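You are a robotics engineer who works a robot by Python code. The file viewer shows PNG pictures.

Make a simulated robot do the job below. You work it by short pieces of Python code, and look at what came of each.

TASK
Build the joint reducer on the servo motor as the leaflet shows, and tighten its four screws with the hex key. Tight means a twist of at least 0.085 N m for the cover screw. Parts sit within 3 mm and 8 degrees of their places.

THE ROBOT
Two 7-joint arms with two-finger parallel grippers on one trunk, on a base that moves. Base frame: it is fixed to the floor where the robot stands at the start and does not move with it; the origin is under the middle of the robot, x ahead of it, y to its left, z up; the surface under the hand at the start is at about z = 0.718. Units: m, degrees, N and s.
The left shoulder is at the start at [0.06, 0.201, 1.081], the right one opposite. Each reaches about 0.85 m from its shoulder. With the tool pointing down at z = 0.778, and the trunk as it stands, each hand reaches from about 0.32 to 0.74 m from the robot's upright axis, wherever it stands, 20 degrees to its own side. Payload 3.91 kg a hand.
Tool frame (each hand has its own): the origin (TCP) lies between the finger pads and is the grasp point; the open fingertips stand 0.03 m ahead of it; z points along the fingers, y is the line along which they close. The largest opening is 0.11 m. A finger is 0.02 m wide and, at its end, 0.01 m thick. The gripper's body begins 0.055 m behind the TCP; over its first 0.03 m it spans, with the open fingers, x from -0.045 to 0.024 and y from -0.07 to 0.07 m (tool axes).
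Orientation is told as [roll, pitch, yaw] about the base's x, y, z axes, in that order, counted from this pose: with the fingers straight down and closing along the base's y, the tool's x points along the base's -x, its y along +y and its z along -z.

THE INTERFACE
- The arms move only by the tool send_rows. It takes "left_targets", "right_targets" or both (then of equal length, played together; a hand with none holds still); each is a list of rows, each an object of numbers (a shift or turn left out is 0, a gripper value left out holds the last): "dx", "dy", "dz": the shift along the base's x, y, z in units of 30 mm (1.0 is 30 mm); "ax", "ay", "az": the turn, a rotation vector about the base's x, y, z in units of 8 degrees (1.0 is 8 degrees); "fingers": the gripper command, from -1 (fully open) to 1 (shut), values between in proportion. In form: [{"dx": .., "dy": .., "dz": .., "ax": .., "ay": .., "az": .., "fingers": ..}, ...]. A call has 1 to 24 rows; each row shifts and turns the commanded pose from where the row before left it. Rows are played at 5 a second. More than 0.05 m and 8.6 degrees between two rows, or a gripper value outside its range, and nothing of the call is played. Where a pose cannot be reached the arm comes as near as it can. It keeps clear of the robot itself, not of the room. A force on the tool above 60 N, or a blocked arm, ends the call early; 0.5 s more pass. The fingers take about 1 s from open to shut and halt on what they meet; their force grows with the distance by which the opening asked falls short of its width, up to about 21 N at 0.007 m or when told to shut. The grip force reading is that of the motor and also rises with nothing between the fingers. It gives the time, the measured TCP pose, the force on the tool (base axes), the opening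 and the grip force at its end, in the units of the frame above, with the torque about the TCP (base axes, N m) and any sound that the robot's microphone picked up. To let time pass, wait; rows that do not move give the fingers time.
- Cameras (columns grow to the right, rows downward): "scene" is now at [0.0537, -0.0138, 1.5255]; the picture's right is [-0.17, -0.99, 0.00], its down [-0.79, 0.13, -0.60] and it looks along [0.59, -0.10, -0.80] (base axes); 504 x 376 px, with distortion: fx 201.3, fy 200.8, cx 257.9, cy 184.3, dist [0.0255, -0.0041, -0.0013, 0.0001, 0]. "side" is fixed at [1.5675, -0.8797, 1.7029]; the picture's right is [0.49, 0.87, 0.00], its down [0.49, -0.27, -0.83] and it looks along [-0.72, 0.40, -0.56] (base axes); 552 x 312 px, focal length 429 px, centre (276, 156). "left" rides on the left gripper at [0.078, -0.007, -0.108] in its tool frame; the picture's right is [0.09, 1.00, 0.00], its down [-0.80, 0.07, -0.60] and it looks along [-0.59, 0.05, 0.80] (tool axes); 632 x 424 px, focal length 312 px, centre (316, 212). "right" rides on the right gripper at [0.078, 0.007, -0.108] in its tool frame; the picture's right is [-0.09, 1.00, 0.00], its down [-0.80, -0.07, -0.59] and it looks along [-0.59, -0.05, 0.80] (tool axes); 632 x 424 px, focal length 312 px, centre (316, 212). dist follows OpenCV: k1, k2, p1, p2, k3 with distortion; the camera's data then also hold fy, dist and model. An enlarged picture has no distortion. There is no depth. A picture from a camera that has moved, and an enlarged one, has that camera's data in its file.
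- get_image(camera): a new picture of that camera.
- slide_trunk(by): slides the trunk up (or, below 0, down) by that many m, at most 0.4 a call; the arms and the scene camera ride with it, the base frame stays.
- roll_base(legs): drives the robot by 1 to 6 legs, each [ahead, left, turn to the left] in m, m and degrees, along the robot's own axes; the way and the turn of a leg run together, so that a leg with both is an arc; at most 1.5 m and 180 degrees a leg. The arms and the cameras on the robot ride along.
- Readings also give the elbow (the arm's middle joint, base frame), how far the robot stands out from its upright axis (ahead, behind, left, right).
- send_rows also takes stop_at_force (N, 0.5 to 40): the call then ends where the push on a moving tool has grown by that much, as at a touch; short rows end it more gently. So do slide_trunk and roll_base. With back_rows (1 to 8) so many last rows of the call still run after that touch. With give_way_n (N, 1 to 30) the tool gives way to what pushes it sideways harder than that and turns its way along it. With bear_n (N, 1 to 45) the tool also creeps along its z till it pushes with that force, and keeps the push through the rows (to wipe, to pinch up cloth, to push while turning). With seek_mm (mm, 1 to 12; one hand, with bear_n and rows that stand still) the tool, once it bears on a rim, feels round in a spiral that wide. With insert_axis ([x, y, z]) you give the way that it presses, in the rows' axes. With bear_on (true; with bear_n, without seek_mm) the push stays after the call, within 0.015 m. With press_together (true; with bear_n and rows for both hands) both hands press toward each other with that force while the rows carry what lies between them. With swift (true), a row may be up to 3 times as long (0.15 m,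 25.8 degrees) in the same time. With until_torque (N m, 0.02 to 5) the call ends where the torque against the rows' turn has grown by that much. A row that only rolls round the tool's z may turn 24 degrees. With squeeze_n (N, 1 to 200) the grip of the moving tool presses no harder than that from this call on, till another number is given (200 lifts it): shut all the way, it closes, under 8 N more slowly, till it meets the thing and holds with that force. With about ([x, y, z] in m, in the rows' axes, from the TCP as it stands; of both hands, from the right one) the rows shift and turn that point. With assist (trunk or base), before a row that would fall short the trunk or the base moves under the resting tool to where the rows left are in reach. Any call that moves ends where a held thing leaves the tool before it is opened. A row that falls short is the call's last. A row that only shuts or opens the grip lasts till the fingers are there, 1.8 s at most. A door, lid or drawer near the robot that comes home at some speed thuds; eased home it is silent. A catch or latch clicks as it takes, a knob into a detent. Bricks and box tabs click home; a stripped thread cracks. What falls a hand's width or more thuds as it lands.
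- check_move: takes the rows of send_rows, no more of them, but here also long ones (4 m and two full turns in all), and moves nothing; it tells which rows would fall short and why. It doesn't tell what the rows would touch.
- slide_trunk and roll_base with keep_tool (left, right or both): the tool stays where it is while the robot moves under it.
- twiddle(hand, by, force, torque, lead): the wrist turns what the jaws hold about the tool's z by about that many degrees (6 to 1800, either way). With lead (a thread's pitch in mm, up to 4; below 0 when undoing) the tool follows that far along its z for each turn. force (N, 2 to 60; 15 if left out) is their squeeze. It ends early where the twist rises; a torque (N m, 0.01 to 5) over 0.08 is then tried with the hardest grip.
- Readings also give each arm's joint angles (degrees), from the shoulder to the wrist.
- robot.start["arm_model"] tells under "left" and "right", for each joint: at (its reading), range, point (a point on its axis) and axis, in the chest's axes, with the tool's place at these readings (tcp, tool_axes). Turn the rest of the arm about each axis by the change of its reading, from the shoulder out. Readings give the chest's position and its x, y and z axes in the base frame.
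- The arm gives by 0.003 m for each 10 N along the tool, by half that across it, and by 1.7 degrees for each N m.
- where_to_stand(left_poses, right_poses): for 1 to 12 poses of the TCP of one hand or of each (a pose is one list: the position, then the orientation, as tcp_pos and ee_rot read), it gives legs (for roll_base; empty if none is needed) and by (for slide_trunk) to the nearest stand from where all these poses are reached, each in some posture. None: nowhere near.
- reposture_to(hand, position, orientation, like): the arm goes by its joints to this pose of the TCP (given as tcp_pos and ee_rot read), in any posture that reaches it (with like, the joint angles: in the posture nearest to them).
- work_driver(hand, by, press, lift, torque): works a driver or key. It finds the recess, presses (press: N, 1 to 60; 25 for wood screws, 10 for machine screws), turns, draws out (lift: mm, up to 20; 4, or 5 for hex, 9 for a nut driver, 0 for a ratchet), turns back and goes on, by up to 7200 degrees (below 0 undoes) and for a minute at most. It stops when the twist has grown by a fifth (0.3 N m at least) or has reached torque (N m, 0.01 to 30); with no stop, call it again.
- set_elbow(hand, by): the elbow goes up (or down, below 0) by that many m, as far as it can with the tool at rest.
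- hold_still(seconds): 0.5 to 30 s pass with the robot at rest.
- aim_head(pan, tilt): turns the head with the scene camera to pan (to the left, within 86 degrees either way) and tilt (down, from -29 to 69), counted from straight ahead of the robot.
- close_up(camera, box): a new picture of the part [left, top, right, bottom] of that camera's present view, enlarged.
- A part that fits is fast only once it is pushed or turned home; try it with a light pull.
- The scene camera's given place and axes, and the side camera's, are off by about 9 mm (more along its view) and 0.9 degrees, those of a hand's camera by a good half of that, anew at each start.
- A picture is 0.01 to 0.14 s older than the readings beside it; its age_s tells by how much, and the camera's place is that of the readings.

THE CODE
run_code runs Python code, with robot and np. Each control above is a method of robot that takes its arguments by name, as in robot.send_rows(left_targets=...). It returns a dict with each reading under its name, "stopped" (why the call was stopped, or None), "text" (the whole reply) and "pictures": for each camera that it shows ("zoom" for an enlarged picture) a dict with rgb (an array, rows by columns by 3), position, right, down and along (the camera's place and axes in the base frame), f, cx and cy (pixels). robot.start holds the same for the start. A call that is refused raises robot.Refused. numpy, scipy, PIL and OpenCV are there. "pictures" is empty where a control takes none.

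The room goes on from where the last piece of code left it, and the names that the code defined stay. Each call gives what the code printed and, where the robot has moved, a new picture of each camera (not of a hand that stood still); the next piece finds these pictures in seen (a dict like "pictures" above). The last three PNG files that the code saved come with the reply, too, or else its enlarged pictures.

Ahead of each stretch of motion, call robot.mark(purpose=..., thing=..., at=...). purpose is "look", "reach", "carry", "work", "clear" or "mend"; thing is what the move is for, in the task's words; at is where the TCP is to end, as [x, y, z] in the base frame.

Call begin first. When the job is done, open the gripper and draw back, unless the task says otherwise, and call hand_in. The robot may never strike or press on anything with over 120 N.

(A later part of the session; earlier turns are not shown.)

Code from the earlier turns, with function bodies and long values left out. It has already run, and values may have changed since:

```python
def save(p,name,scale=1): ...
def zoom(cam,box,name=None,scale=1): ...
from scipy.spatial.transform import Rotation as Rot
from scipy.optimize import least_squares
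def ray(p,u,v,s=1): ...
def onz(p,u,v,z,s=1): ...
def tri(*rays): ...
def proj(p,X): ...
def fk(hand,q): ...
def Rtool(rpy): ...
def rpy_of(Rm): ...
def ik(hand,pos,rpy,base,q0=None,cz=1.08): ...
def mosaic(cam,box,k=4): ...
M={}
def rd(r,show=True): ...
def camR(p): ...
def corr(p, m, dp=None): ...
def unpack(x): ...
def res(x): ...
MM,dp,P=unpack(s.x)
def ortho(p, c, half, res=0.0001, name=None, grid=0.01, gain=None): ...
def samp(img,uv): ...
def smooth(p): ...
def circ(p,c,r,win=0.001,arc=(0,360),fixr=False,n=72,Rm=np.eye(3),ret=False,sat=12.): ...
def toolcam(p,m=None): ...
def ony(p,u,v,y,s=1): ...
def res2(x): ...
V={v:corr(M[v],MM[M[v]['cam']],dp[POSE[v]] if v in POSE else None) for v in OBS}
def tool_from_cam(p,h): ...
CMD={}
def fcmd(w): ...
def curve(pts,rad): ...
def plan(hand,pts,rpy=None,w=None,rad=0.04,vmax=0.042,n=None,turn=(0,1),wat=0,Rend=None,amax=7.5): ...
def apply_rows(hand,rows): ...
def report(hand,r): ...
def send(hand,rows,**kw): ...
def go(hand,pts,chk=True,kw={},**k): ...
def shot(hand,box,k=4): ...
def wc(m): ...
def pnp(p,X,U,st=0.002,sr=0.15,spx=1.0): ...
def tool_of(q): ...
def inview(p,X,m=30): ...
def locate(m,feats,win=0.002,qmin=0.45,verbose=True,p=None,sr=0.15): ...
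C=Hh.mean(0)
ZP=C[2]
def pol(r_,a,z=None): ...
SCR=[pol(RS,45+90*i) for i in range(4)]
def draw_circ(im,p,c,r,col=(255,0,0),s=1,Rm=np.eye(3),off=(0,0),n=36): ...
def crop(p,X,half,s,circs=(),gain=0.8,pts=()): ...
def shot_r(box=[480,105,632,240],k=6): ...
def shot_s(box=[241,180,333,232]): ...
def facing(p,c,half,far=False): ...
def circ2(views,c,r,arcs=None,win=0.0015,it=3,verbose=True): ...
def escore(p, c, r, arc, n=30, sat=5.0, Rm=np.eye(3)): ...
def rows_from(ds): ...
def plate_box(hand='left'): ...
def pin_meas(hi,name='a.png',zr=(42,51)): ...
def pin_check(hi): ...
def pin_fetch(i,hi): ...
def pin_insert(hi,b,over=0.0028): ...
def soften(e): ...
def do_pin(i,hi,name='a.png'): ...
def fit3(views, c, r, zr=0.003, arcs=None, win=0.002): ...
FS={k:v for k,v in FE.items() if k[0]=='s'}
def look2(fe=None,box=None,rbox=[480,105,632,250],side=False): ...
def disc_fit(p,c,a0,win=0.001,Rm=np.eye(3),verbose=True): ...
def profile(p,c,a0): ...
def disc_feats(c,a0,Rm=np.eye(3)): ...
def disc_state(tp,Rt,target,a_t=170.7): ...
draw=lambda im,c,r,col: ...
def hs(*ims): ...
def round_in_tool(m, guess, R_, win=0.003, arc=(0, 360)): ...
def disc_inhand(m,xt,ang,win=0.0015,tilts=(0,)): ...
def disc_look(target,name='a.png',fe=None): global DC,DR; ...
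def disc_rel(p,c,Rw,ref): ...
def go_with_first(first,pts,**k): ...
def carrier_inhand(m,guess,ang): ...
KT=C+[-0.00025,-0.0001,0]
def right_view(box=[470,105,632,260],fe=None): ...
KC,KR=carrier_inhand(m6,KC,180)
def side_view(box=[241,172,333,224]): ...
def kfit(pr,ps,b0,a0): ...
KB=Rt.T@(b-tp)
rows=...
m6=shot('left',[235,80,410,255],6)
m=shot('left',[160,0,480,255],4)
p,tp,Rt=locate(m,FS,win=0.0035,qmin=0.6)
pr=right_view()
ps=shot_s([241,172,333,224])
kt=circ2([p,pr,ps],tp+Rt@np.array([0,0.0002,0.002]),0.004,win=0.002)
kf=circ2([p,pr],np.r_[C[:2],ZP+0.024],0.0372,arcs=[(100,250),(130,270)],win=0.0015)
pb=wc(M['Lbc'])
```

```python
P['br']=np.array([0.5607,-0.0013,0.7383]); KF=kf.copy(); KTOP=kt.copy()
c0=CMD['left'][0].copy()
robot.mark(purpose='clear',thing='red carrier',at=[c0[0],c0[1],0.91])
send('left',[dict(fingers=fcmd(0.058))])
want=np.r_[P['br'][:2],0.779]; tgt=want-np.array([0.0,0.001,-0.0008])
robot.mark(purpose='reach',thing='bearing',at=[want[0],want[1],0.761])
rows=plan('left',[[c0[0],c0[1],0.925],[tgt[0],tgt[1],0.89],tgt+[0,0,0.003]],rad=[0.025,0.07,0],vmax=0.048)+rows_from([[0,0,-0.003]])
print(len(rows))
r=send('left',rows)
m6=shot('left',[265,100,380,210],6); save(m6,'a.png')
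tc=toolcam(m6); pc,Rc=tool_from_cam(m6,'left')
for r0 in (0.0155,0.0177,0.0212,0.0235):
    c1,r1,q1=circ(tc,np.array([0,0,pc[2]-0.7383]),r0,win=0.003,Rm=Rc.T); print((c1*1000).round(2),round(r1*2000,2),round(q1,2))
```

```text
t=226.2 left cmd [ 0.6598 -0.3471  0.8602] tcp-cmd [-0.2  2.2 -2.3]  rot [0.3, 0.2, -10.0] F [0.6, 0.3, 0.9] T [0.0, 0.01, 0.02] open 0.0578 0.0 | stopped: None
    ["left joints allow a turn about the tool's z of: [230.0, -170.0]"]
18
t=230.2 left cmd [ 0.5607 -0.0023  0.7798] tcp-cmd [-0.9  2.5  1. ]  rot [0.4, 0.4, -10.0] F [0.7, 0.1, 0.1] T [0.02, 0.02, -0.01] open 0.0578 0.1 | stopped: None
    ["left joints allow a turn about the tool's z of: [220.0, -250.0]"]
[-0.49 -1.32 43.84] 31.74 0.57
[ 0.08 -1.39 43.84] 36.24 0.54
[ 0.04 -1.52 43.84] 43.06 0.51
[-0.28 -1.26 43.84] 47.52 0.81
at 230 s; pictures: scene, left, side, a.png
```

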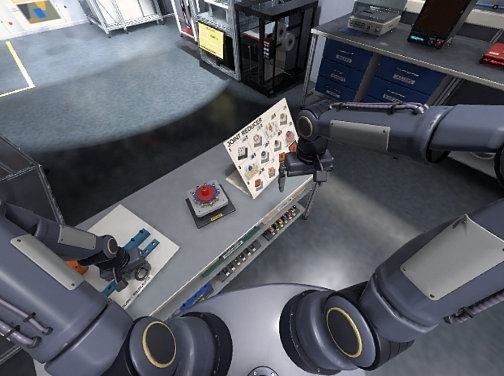

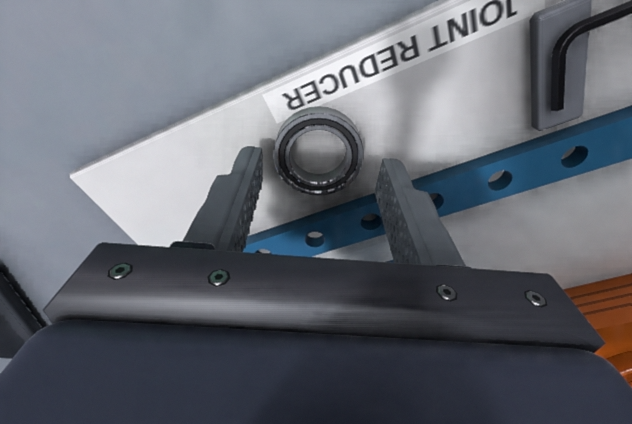

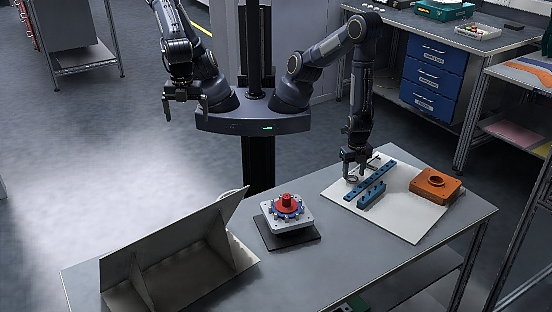

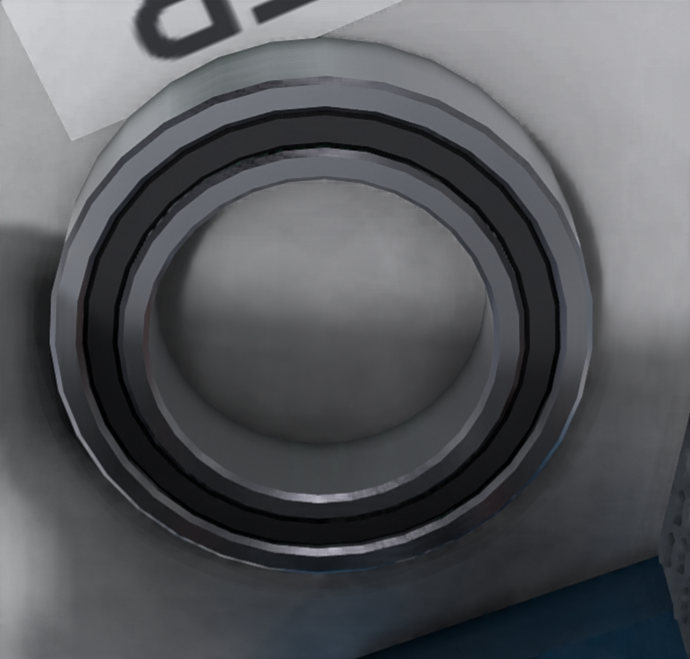

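```python
d=Rc@np.array([-0.0002,-0.0013,0]); e=soften(d[:2]); c0=CMD['left'][0].copy()
r=send('left',plan('left',[c0+np.r_[e,-0.008],c0+np.r_[e,-0.0190]],rad=0.004,n=5)+[dict(),dict(fingers=1.0)])
assert 0.045<r['left_opening']<0.048
m6=shot('left',[260,105,385,225],6); tc=toolcam(m6)
c1,r1,q1=circ(tc,np.array([0,0,0.0232]),0.0235,win=0.003,Rm=np.diag([1.,-1,-1])); print((c1*1000).round(2),round(r1*2000,2),round(q1,2))
Rg=CMD['left'][1]
tgt=np.r_[(KTOP-Rg@[c1[0],0,0.03])[:2],0.9035]-np.array([0.0011,-0.0004,-0.0005])
c0=CMD['left'][0].copy()
robot.mark(purpose='carry',thing='bearing',at=[tgt[0],tgt[1],0.856])
rows=plan('left',[[c0[0],c0[1],0.915],[tgt[0],tgt[1],0.93],tgt],rad=[0.1,0.022,0],vmax=0.046)
print(len(rows)); r=send('left',rows+rows_from([[0,0,-0.003],[0,0,-0.002]]))
m=shot('left',[160,0,480,255],4); p,tp,Rt=locate(m,FS,win=0.0035,qmin=0.6); save(m,'a.png',0.7)
pr=right_view([480,110,632,280]); ps=shot_s([241,168,333,220])
bt=circ2([p,pr,ps],tp+Rt@c1,0.0235,arcs=[None,(-20,110),None],win=0.0015); print('top - shaft',(bt-KTOP)*1000,'in tool',Rt.T@(bt-tp)*1000)
bb=circ2([p,pr,ps],bt-[0,0,0.0112],0.0235,arcs=[facing(p,bt,45),(130,230),(-60,30)],win=0.001); print('bottom - shaft',(bb-KTOP)*1000,'in tool',Rt.T@(bb-tp)*1000)
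cs=[(bt,0.0235),(bb,0.0235,(0,255,0)),(KTOP-[0,0,0.0015],0.015,(0,0,255))]
save(hs(crop(p,bt,220,1.4,cs),crop(pr,bt-[0,0,.01],150,2,cs),crop(ps,bt-[0,0,.01],75,4,cs)),'b.png')
```

```text
t=232.6 left cmd [ 0.5607 -0.0031  0.7608] tcp-cmd [-2.   0.9  0.5]  rot [0.4, 0.5, -9.9] F [0.0, -1.1, -0.2] T [-0.03, -0.04, -0.02] open 0.0461 21.3 | stopped: None
    ["left joints allow a turn about the tool's z of: [220.0, -250.0]"]
[ 0.78  0.04 23.2 ] 46.72 0.29
17
t=236.9 left cmd [ 0.6593 -0.3474  0.899 ] tcp-cmd [-1.5  1.9 -0.9]  rot [0.2, 0.1, -9.9] F [0.2, 0.2, -1.1] T [-0.02, 0.03, 0.03] open 0.0461 21.1 | stopped: None
    ["left joints allow a turn about the tool's z of: [230.0, -170.0]"]
located by ['s0', 's3'] rms px 0.09 shift [ 1.06 -1.41  0.93] [-0.03 -0.02  0.03] tool [ 0.6609 -0.3468  0.8992] [ 0.3   0.17 -9.91] tool-cmd [1.57 0.55 0.23]
right cam 3 shift [ 0.11 -0.01 -0.08] [ 0.008  0.006 -0.005] rms 0.09
circ2 [ 0.6606 -0.3467  0.8758] miss mm [0.36 0.85 0.66] [0.28, 0.47, 0.38]
top - shaft [ 0.9404  0.9009 17.5034] in tool [ 0.2385 -0.092  23.4599]
circ2 [ 0.6604 -0.3464  0.8661] miss mm [0.2  0.24 0.12] [0.86, 0.88, 0.81]
bottom - shaft [0.7693 1.2333 7.8056] in tool [ 0.4347  0.1555 33.1597]
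at 237 s; pictures: scene, left, side, a.png, b.png
```

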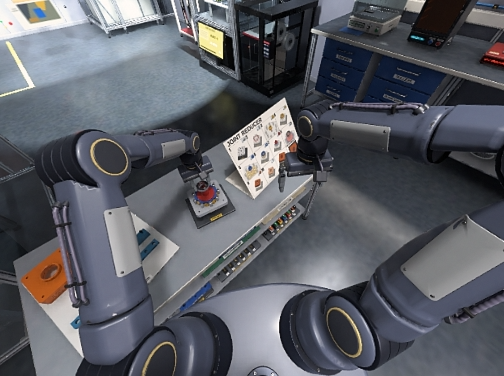

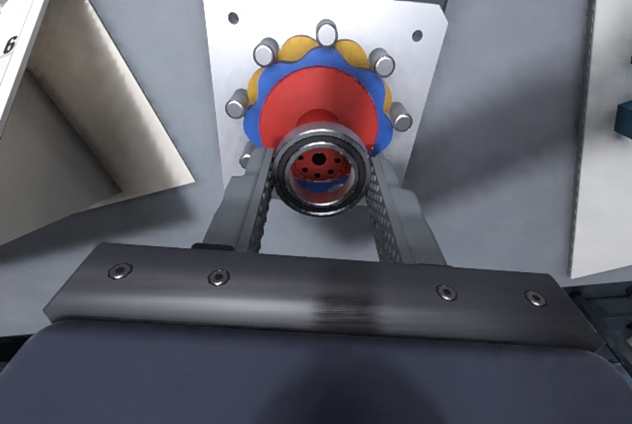

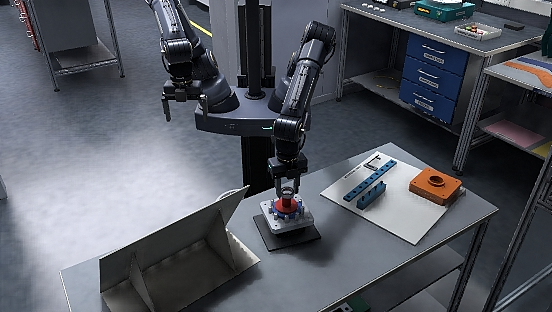

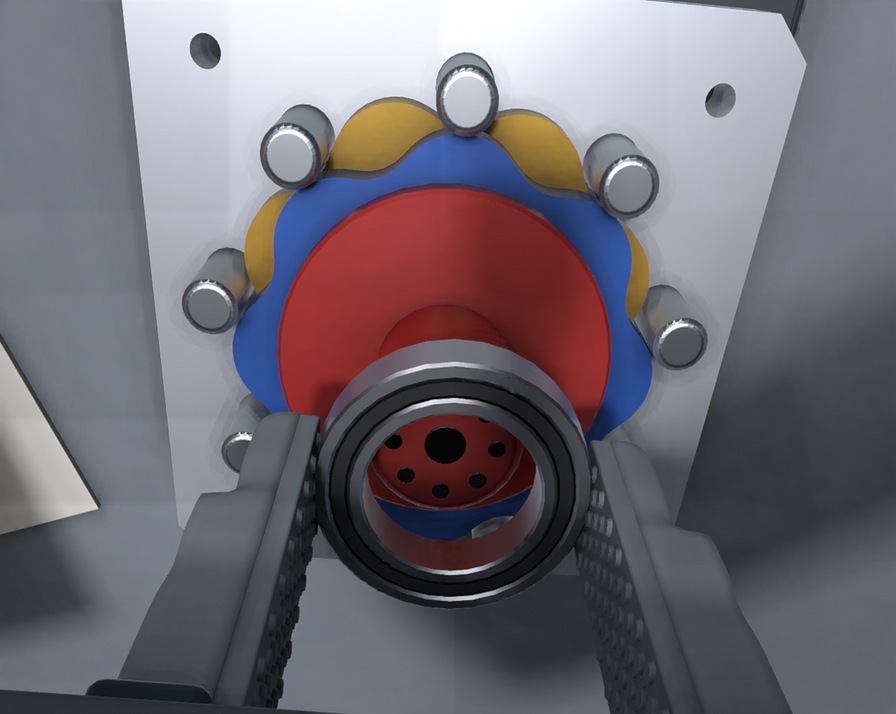

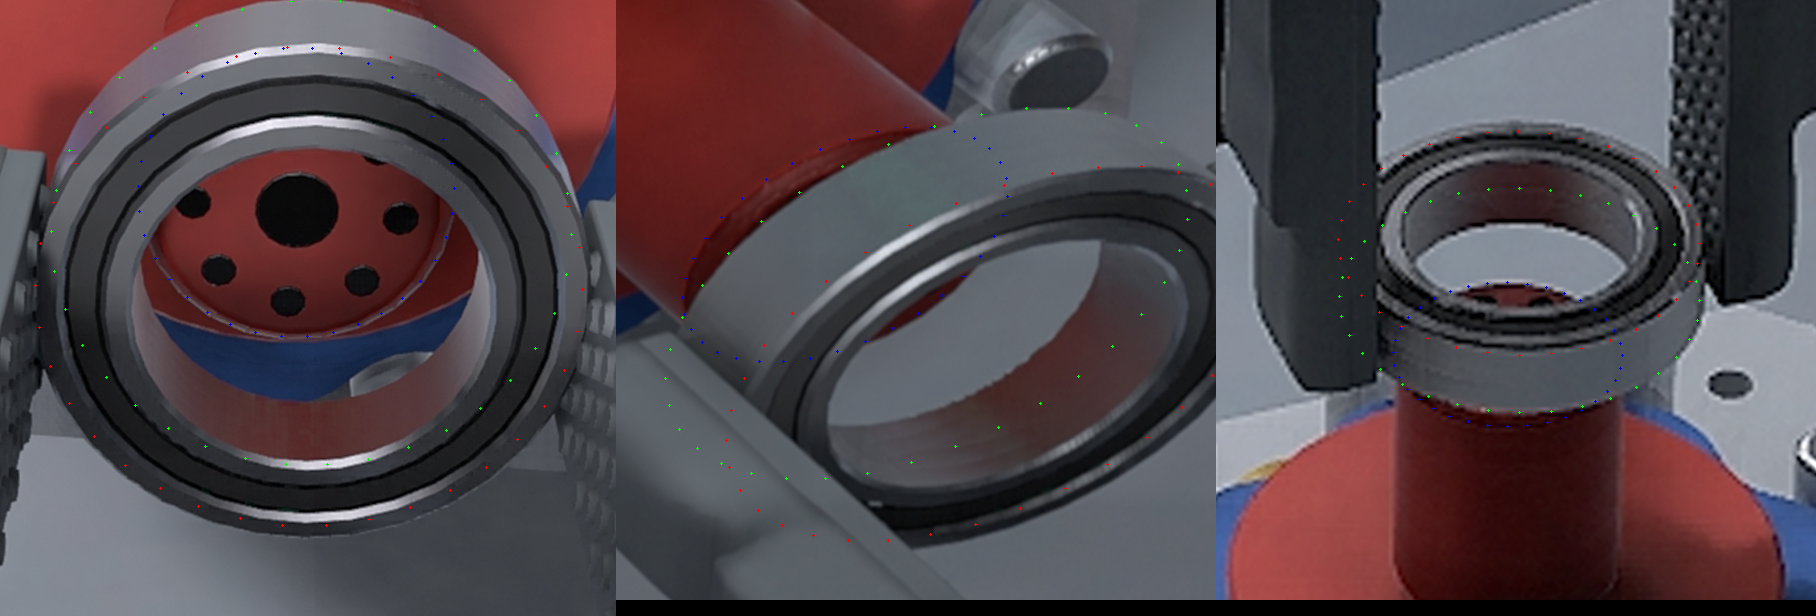

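```python
BB=Rt.T@(bb-tp)
robot.mark(purpose='work',thing='bearing',at=[tp[0],tp[1],0.854])
r=send('left',rows_from([[-0.0003,-0.0005,-0.0015],[-0.0002,-0.0003,-0.002],[0,0,-0.002],[0,0,-0.0012]])+[dict()],stop_at_force=6)
m=shot('left',[160,0,480,255],4); p,tp,Rt=locate(m,FS,win=0.0035,qmin=0.6); save(m,'a.png',0.5)
print('bottom - shaft',((tp+Rt@BB-KTOP)*1000).round(2))
kt=circ(p,KTOP,0.004,win=0.0015,fixr=True); print('shaft top',(kt[0]-KTOP)*1000,kt[2])
```

```text
t=238.0 left cmd [ 0.6588 -0.3482  0.8923] tcp-cmd [-0.8  1.4 -1.1]  rot [0.2, 0.2, -9.9] F [0.6, 0.0, -0.3] T [0.01, -0.06, -0.01] open 0.0461 20.8 | stopped: None
    ["left joints allow a turn about the tool's z of: [230.0, -170.0]"]
located by ['s0', 's3'] rms px 0.10 shift [ 1.22 -1.12 -0.01] [-0.03 -0.02  0.05] tool [ 0.66   -0.3478  0.8925] [ 0.21  0.1  -9.93] tool-cmd [1.24 0.42 0.18]
bottom - shaft [-0.03  0.25  1.05]
shaft top [0.2379 0.1975 0.    ] 0.5416666666666666
at 238 s; pictures: scene, left, side, a.png
```

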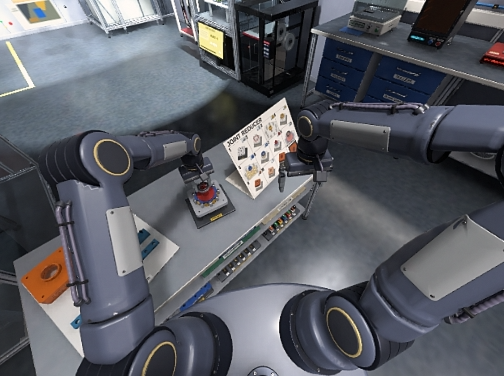

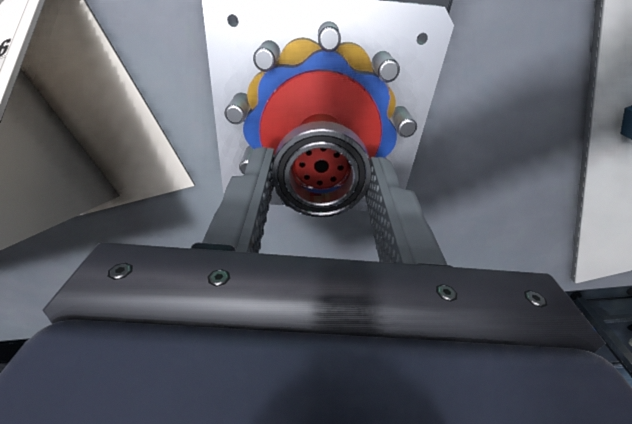

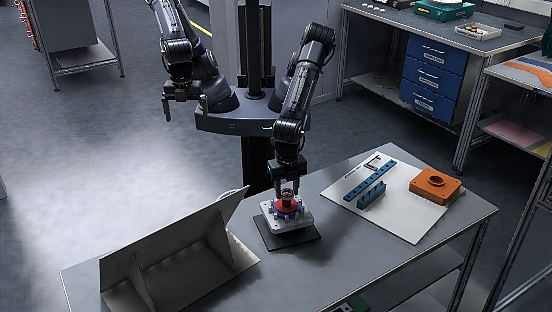

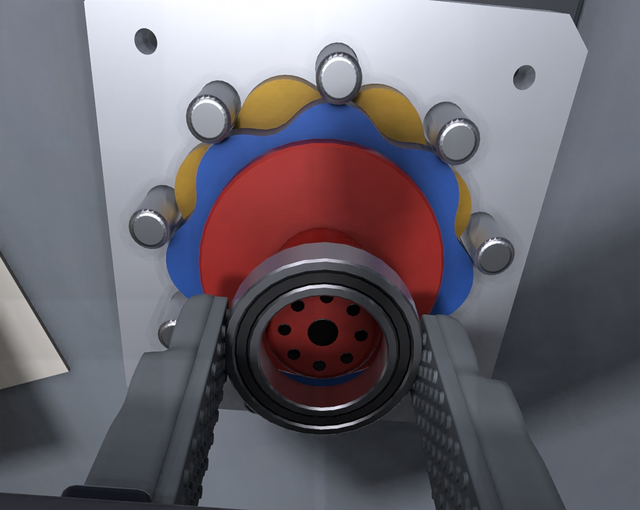

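```python
ds=[[0.0001,0,-0.001],[0,0,-0.0015],[0,0,-0.002],[0,0,-0.003]]+[[0,0,-0.004]]*6+[[0,0,-0.003],[0,0,-0.0025],[0,0,-0.002],[0,0,-0.001]]
r=send('left',rows_from(ds)+[dict(),dict()],stop_at_force=9)
m=shot('left',[160,0,480,255],4); p,tp,Rt=locate(m,FS,win=0.0035,qmin=0.6)
print('bottom - flange',((tp+Rt@BB-KF)*1000).round(2))
pr=right_view(); ps=shot_s([241,172,333,224])
kt=circ2([p,pr,ps],KTOP,0.004,win=0.002); print('top - C',(kt-C)*1000)
save(hs(crop(pr,C+[0,0,0.03],300,1.4,gain=0.7),crop(ps,C+[0,0,0.03],130,3.2,gain=0.6)),'a.png')
```

```text
t=241.4 left cmd [ 0.6589 -0.3482  0.8523] tcp-cmd [-2.   0.3  0.4]  rot [0.2, 0.3, -10.0] F [-2.1, 1.4, 4.1] T [-0.01, 0.08, 0.01] open 0.0461 20.7 | stopped: None
    ["left joints allow a turn about the tool's z of: [230.0, -170.0]"]
located by ['s0', 's3'] rms px 0.13 shift [ 0.84 -1.29  0.7 ] [-0.03 -0.01  0.08] tool [ 0.6594 -0.3497  0.8539] [ 0.26  0.28 -9.93] tool-cmd [ 0.53 -1.51  1.65]
bottom - flange [-0.85 -1.7   0.53]
right cam 3 shift [-0.   -0.04 -0.16] [0.007 0.008 0.001] rms 0.11
circ2 [ 0.6588 -0.3491  0.8582] miss mm [0.07 0.09 0.05] [0.56, 0.64, 0.74]
top - C [-1.2701 -1.6105 62.3615]
at 241 s; pictures: scene, left, side, a.png
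```

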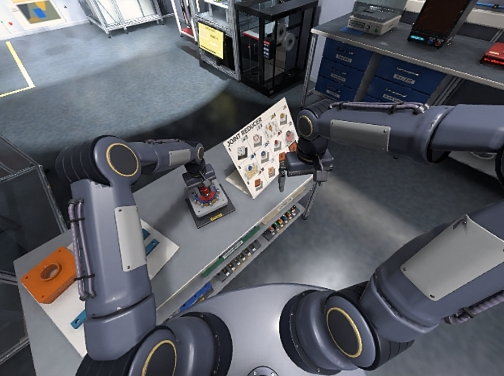

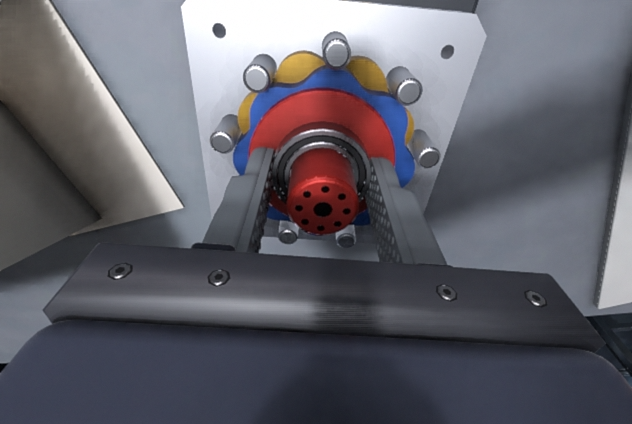

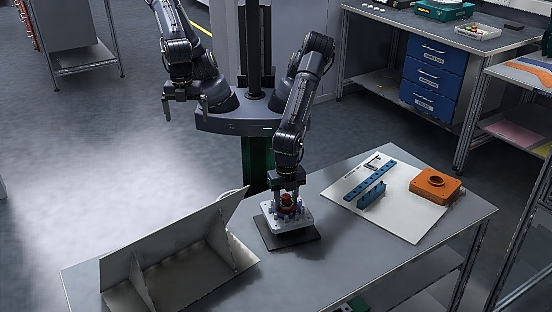

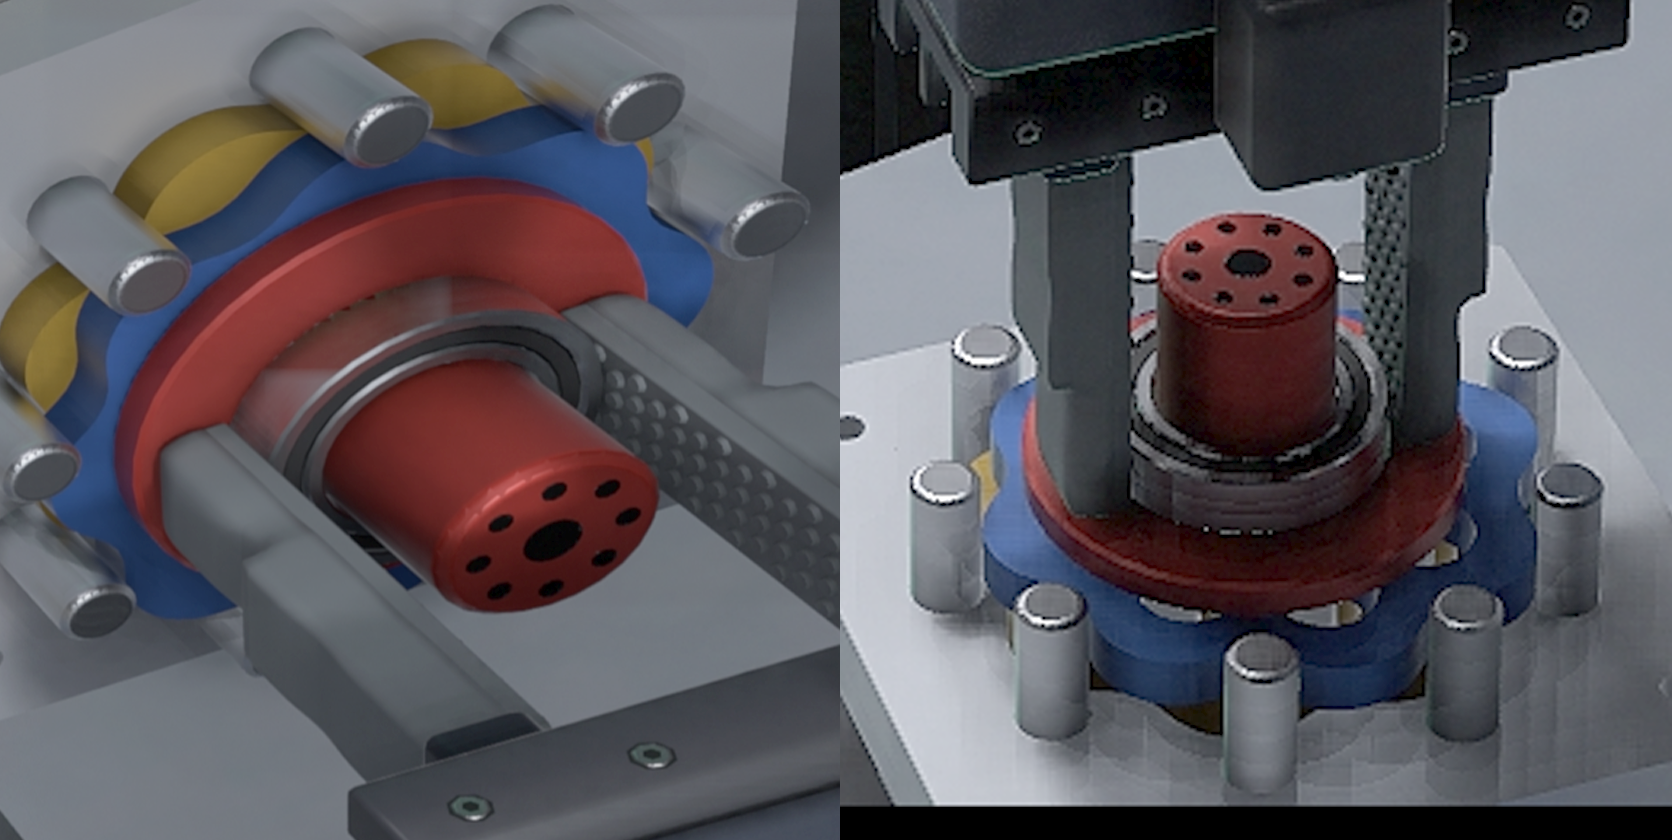

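```python
robot.mark(purpose='mend',thing='bearing',at=[C[0]+0.0004,C[1],0.854])
r=send('left',rows_from([[0.0005,0.0005,0.0008],[0.0006,0.0006,0.0006]])+[dict(),dict()])
def br_look():
    global p,tp,Rt,pr,ps
    m=shot('left',[160,0,480,255],4); p,tp,Rt=locate(m,FS,win=0.0035,qmin=0.6)
    print('bearing - C',((tp+Rt@BB-C)*1000).round(2))
    pr=right_view(); ps=shot_s([241,172,333,224])
    kt=circ2([p,pr,ps],KTOP,0.004,win=0.0025); print('top - C',(kt-C)*1000)
    save(crop(p,kt,200,1),'a.png')
br_look()
```

```text
t=242.3 left cmd [ 0.66   -0.3471  0.8537] tcp-cmd [-1.7  1.1 -0.6]  rot [0.2, 0.3, -10.0] F [-1.4, 0.3, -0.6] T [-0.01, 0.0, 0.0] open 0.0461 20.6 | stopped: None
    ["left joints allow a turn about the tool's z of: [230.0, -170.0]"]
located by ['s0', 's3'] rms px 0.16 shift [-0.03 -0.79  0.13] [-0.02  0.    0.11] tool [ 0.6607 -0.3481  0.8541] [ 0.09  0.2  -9.96] tool-cmd [ 0.75 -0.99  0.36]
bearing - C [ 0.13 -0.25 25.02]
right cam 3 shift [ 0.13 -0.21 -0.07] [ 0.007  0.005 -0.005] rms 0.14
circ2 [ 0.6602 -0.3481  0.8582] miss mm [0.15 0.11 0.06] [0.62, 0.74, 0.69]
top - C [ 0.0945 -0.5942 62.3249]
at 242 s; pictures: scene, side, a.png
```

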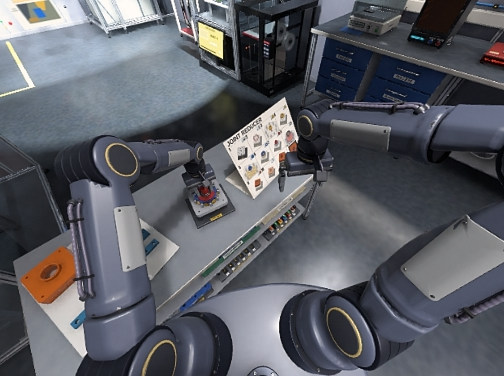

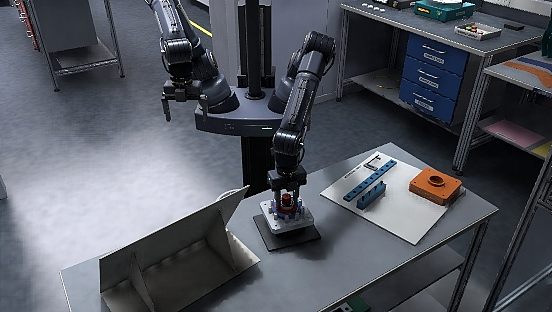

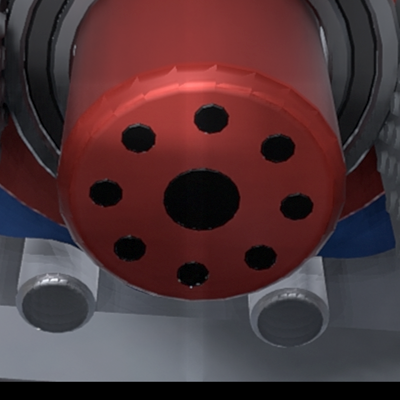

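```python
Cc=np.array([P['c%d'%i] for i in range(4)]); CV=Cc.mean(0); print(CV,np.degrees(np.arctan2(*(Cc-CV).T[[1,0]])))
for i in range(4): print(circ(V['L0'],Cc[i],0.0033))
c,r_=fit3([V['L0'],V['R0'],V['SD0']],CV+[0,0,0.01],0.0245); print('boss inner',c,r_*2)
c2,r2=fit3([V['L0'],V['R0'],V['SD0']],CV+[0,0,0.01],0.029); print('boss outer',c2,r2*2)
cs=[(c,r_),(c2,r2,(0,255,0))]
save(hs(crop(V['L0'],CV,110,3,cs),crop(V['R0'],CV,110,3,cs),crop(V['SD0'],CV,80,4,cs)),'a.png')
```

```text
[0.7519 0.2295 0.7623] [-116.7886  153.368    63.1011  -26.7522]
(array([0.7173, 0.161 , 0.7623]), np.float64(0.003381124089026792), 1.0)
(array([0.6832, 0.2639, 0.7623]), np.float64(0.0033898640634304022), 1.0)
(array([0.7866, 0.2981, 0.7622]), np.float64(0.003358647917955376), 1.0)
(array([0.8206, 0.195 , 0.7623]), np.float64(0.0033615367392475144), 1.0)
circ2 [0.7517 0.2293 0.7742] miss mm [0.09 0.08 0.06] [0.96, 0.79, 0.94]
boss inner [0.7517 0.2293 0.7742] 0.04922461722121479
circ2 [0.7515 0.2293 0.774 ] miss mm [0.12 0.07 0.06] [0.92, 0.69, 0.57]
boss outer [0.7515 0.2293 0.774 ] 0.06002792536322245
at 242 s; pictures: a.png
```

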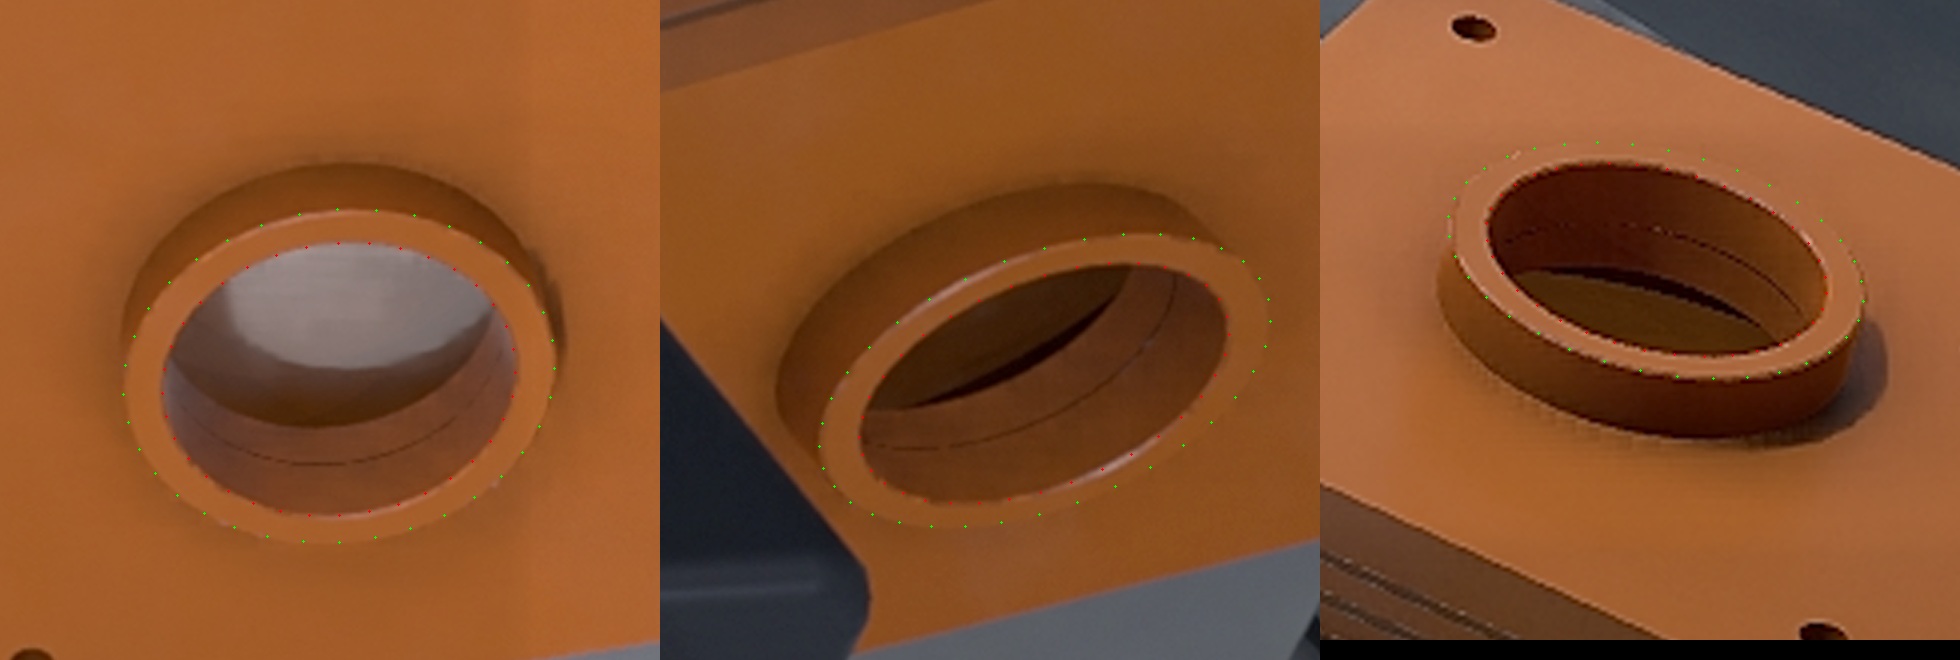

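```python
c0=CMD['left'][0].copy()
robot.mark(purpose='clear',thing='bearing',at=[c0[0],c0[1],0.91])
send('left',[dict(fingers=fcmd(0.060))])
CV=np.array([0.7518,0.2294,0.7623])
want=np.r_[CV[:2],0.813]; tgt=want-np.array([0.001,0.001,-0.001])
robot.mark(purpose='reach',thing='cover',at=[want[0],want[1],0.797])
rows=plan('left',[[c0[0],c0[1],0.925],[tgt[0],tgt[1],0.90],tgt],rad=[0.025,0.06,0],vmax=0.0495,rpy=(0,0,18.5),w=0.074,wat=0.25,turn=(0.2,0.85))
print(len(rows),robot.check_move(left_targets=rows[:24])['text'])
r=send('left',rows)
def cover_feats(c,a0,Rm=np.eye(3)):
    f={'c%d'%k:(c+Rm@np.array([np.cos(np.radians(a0+45+90*k)),np.sin(np.radians(a0+45+90*k)),0])*0.0767,0.00337,False) for k in range(4)}
    f['bi']=(c+Rm@[0,0,0.0119],0.0246,False); return f
m=shot('left',[130,10,520,265],4); p,tp,Rt=locate(m,cover_feats(CV,18.23),win=0.004,qmin=0.6); save(m,'a.png',0.7)
print('cover in tool',Rt.T@(CV-tp)*1000)
```

```text
t=243.1 left cmd [ 0.66   -0.3471  0.8537] tcp-cmd [ 0.5  0.5 -1.5]  rot [0.2, 0.3, -10.0] F [-0.1, 0.2, 0.9] T [0.01, 0.04, -0.03] open 0.0599 0.1 | stopped: None
    ["left joints allow a turn about the tool's z of: [230.0, -170.0]"]
23 every row is in reach
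t=248.8 left cmd [0.7508 0.2284 0.814 ] tcp-cmd [ 0.2  1.  -1.6]  rot [0.3, 0.2, 18.0] F [0.3, 0.1, 0.2] T [-0.01, 0.0, 0.02] open 0.0739 0.1 | stopped: None
    ["left joints allow a turn about the tool's z of: [180.0, -200.0]"]
located by ['c0', 'c1', 'c2', 'bi'] rms px 0.81 shift [ 1.14  0.6  -0.42] [-0.11  0.05 -0.03] tool [0.7531 0.2302 0.8125] [ 0.31  0.19 17.94] tool-cmd [ 2.27  1.83 -1.54]
cover in tool [ 1.2894 -0.6658 50.1613]
at 249 s; pictures: scene, left, side, a.png
```

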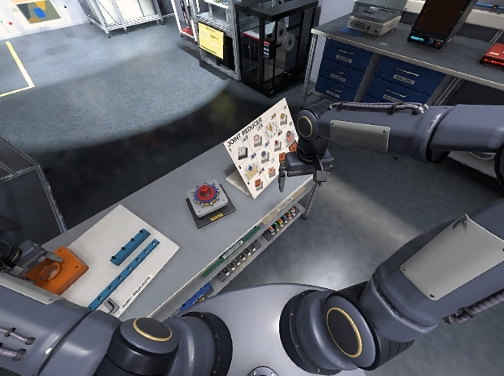

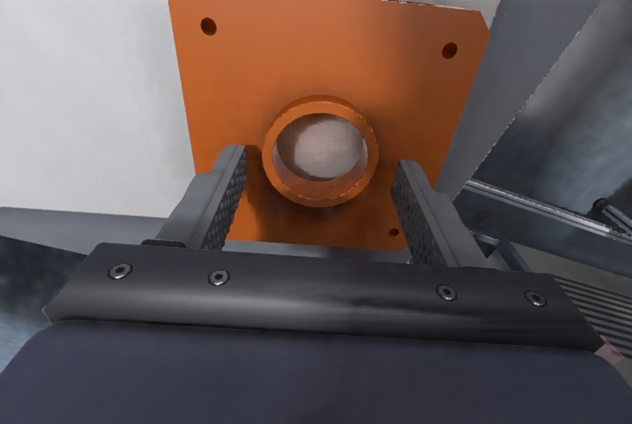

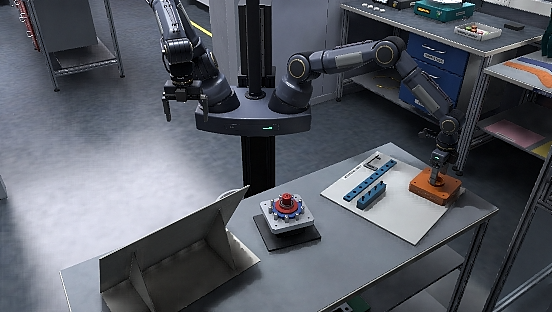

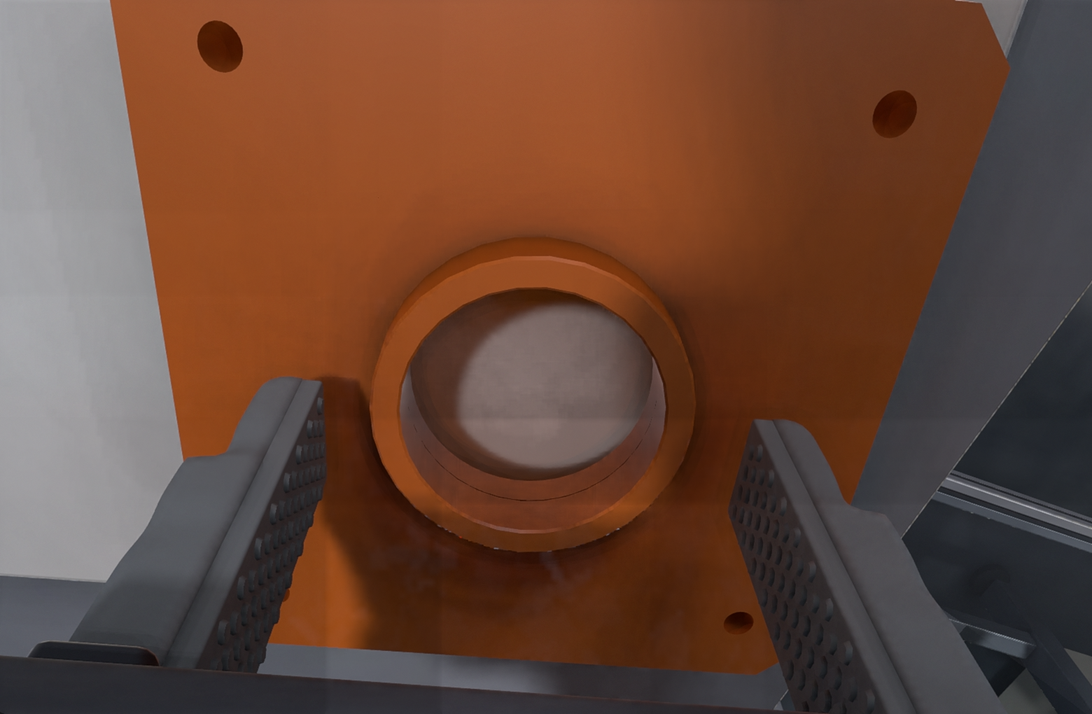

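```python
pr=right_view(); PR0={k:pr[k] for k in('position','right','down','along')}; PRref=pr
ps=shot_s([241,178,333,230]); X=[];U=[]
for i in range(4):
    c,r_,q=circ(ps,SCR[i],0.00315,win=0.002,fixr=True); print(i,round(q,2),(proj(ps,c)-proj(ps,SCR[i])).round(2),end='; ')
    if q>0.6: X.append(SCR[i]);U.append(proj(ps,c))
SOFF=np.mean(np.array(U)-proj(ps,np.array(X)),0); print(SOFF)
def shot_s2(box=[241,172,333,224]):
    p0=shot_s(box); p0['cx']+=SOFF[0]; p0['cy']+=SOFF[1]; return p0
ps=shot_s2(); PSref=ps
kt=circ2([pr,ps],KTOP,0.004,win=0.002); print('shaft top - C',(kt-C)*1000); KTOP=kt
save(hs(crop(pr,C+[0,0,0.02],380,1.1,gain=0.7),crop(ps,C+[0,0,0.02],150,2.8,gain=0.7)),'b.png')
d=Rt@(Rt.T@(CV-tp)-np.array([0,0,0.0342])); e=soften(d[:2]); c0=CMD['left'][0].copy()
r=send('left',plan('left',[c0+np.r_[e,d[2]*0.4],c0+np.r_[e,d[2]]],rad=0.004,n=5)+[dict(),dict(fingers=1.0)])
m=shot('left',[130,0,520,265],4); p,tp,Rt=locate(m,cover_feats(CV,18.23),win=0.004,qmin=0.6); save(m,'a.png',0.5)
print('cover in tool',Rt.T@(CV-tp)*1000); VC=Rt.T@(CV-tp); VR=Rt.T@Rot.from_euler('z',18.23,degrees=True).as_matrix()
```

```text
right cam 3 shift [ 0.61  0.83 -0.27] [0.005 0.005 0.01 ] rms 0.14
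0 1.0 [-0.21 -0.54]; 1 1.0 [-0.25 -0.07]; 2 1.0 [-0.22  0.11]; 3 1.0 [-0.08 -0.3 ]; [-0.1892 -0.1971]
circ2 [ 0.6609 -0.3475  0.8581] miss mm [0.01 0.01] [0.65, 0.82]
shaft top - C [ 0.7672 -0.004  62.2277]
t=251.2 left cmd [0.7501 0.2278 0.798 ] tcp-cmd [-0.8  1.6 -1.7]  rot [0.3, 0.4, 18.0] F [-1.9, 0.4, 1.1] T [0.03, -0.03, 0.05] open 0.0599 20.6 | stopped: None
    ["left joints allow a turn about the tool's z of: [180.0, -200.0]"]
located by ['c1', 'c2', 'bi'] rms px 0.21 shift [ 1.75 -0.98  0.04] [-0.01 -0.04 -0.04] tool [0.7512 0.2289 0.7973] [ 0.37  0.27 17.95] tool-cmd [ 1.04  1.12 -0.73]
cover in tool [-0.9006  0.0194 35.0113]
at 251 s; pictures: scene, left, side, b.png, a.png
```

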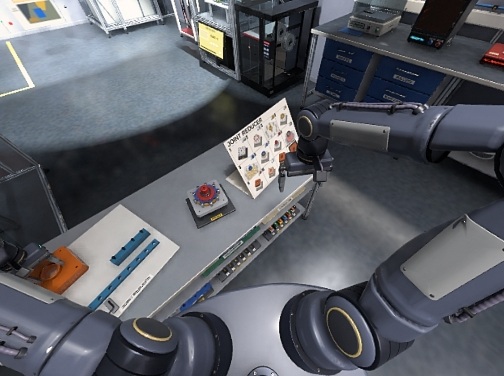

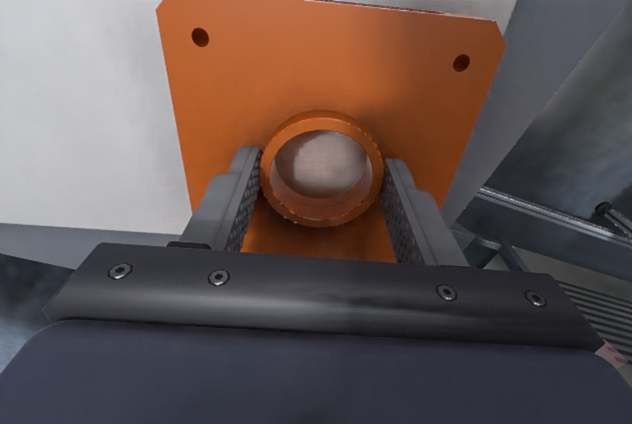

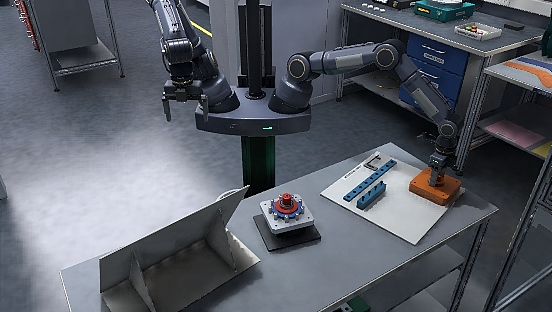

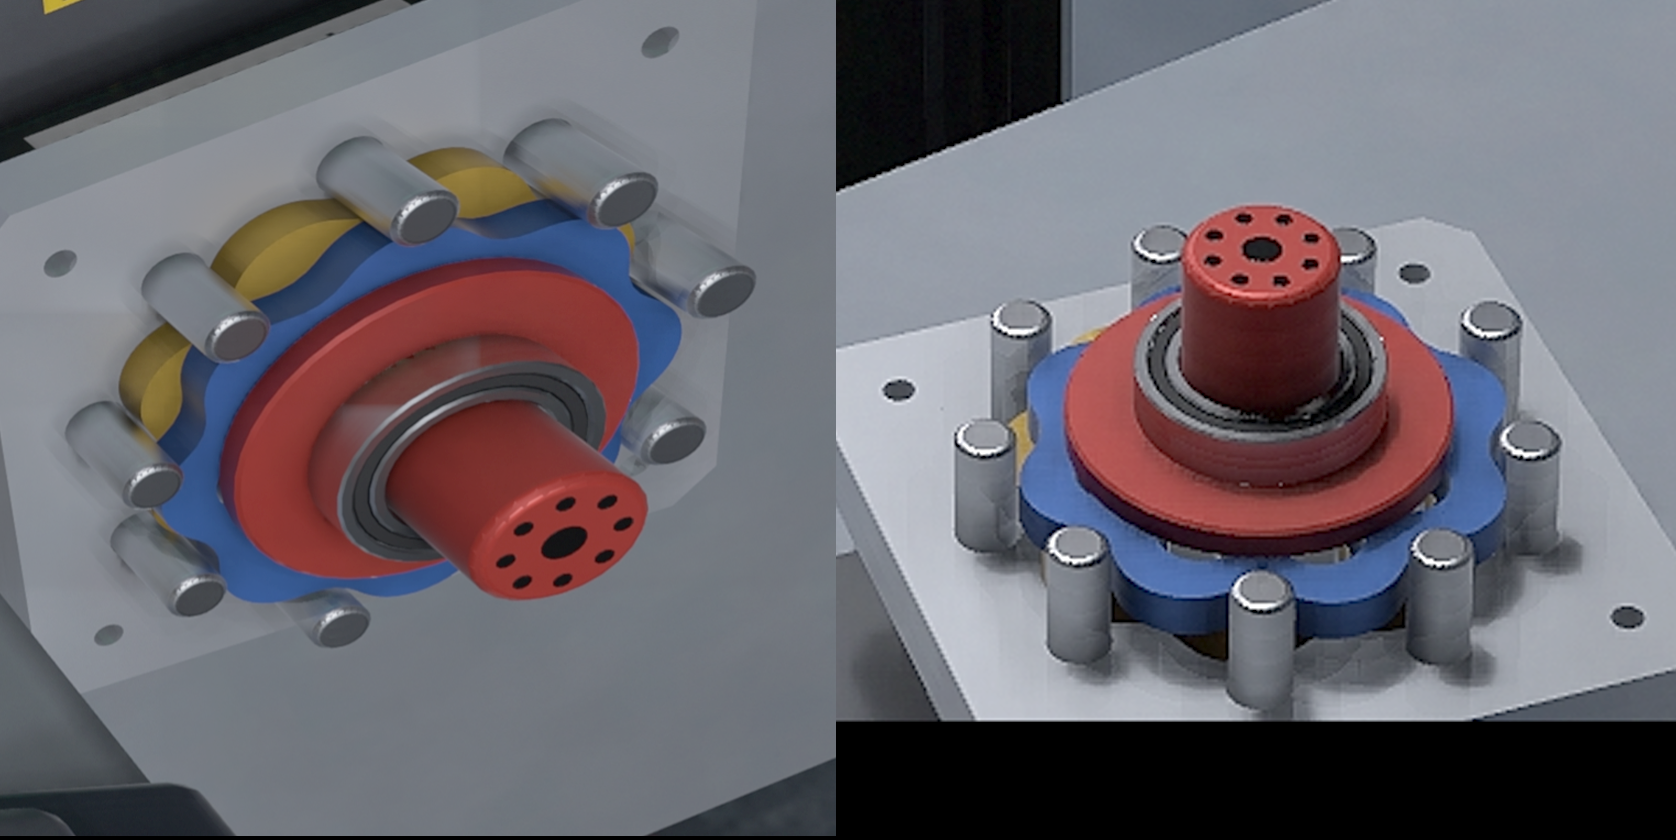

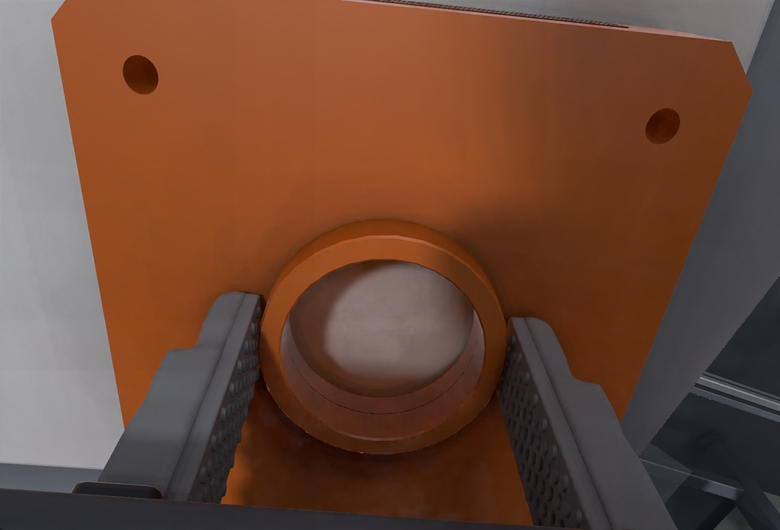

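```python
robot.mark(purpose='carry',thing='cover',at=[C[0],C[1],0.867])
r=send('left',rows_from([[0,0,0.002],[0,0,0.004],[0,0,0.005],[0,0,0.003]])+[dict(),dict(),dict()])
CL=np.array([[np.cos(np.radians(45+90*k))*0.0767,np.sin(np.radians(45+90*k))*0.0767,0] for k in range(4)])
def cover_inhand(m,c,Rm):
    tc=toolcam(m); loc=list(CL)+[np.array([0,0,0.0119])]; rad=[0.00337]*4+[0.0246]
    for it in range(2):
        X=[];U=[];rs=[]
        for l,r0 in zip(loc,rad):
            x=c+Rm@l
            if not inview(tc,x,30): continue
            cc,rr,q=circ(tc,x,r0,win=0.002 if it==0 else 0.0005,Rm=Rm)
            if q>0.6: X.append(l);U.append(proj(tc,cc));rs.append(rr)
        X=np.array(X);U=np.array(U)
        f=lambda x:np.r_[(proj(tc,c+x[:3]+X@(Rot.from_rotvec(x[3:]).as_matrix()@Rm).T)-U).ravel()/0.3,x[:3]/0.002,x[3:]/0.05]
        s=least_squares(f,np.zeros(6),x_scale=0.001); c=c+s.x[:3]; Rm=Rot.from_rotvec(s.x[3:]).as_matrix()@Rm
    print('cover in tool',(c*1000).round(2),'normal',Rm[:,2].round(4),'angle',np.degrees(np.arctan2(Rm[1,0],Rm[0,0])).round(2),'n',len(X),(np.array(rs)*2000).round(2))
    return c,Rm
print(VC*1000,VR[:,2]); m=shot('left',[130,0,520,265],4); VC,VR=cover_inhand(m,VC,VR); save(m,'a.png',0.4)
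```

```text
t=252.9 left cmd [0.7501 0.2278 0.812 ] tcp-cmd [-2.5  2.1 -1.9]  rot [0.2, 0.5, 17.9] F [-0.7, 0.0, -8.1] T [0.05, -0.04, 0.01] open 0.0596 21.7 | stopped: None
    ["left joints allow a turn about the tool's z of: [180.0, -200.0]"]
[-0.9006  0.0194 35.0113] [ 0.0048  0.0065 -1.    ]
cover in tool [-0.92  0.08 35.06] normal [ 0.0064  0.0063 -1.    ] angle 179.75 n 2 [7.01 6.99]
at 253 s; pictures: scene, left, side, a.png
```

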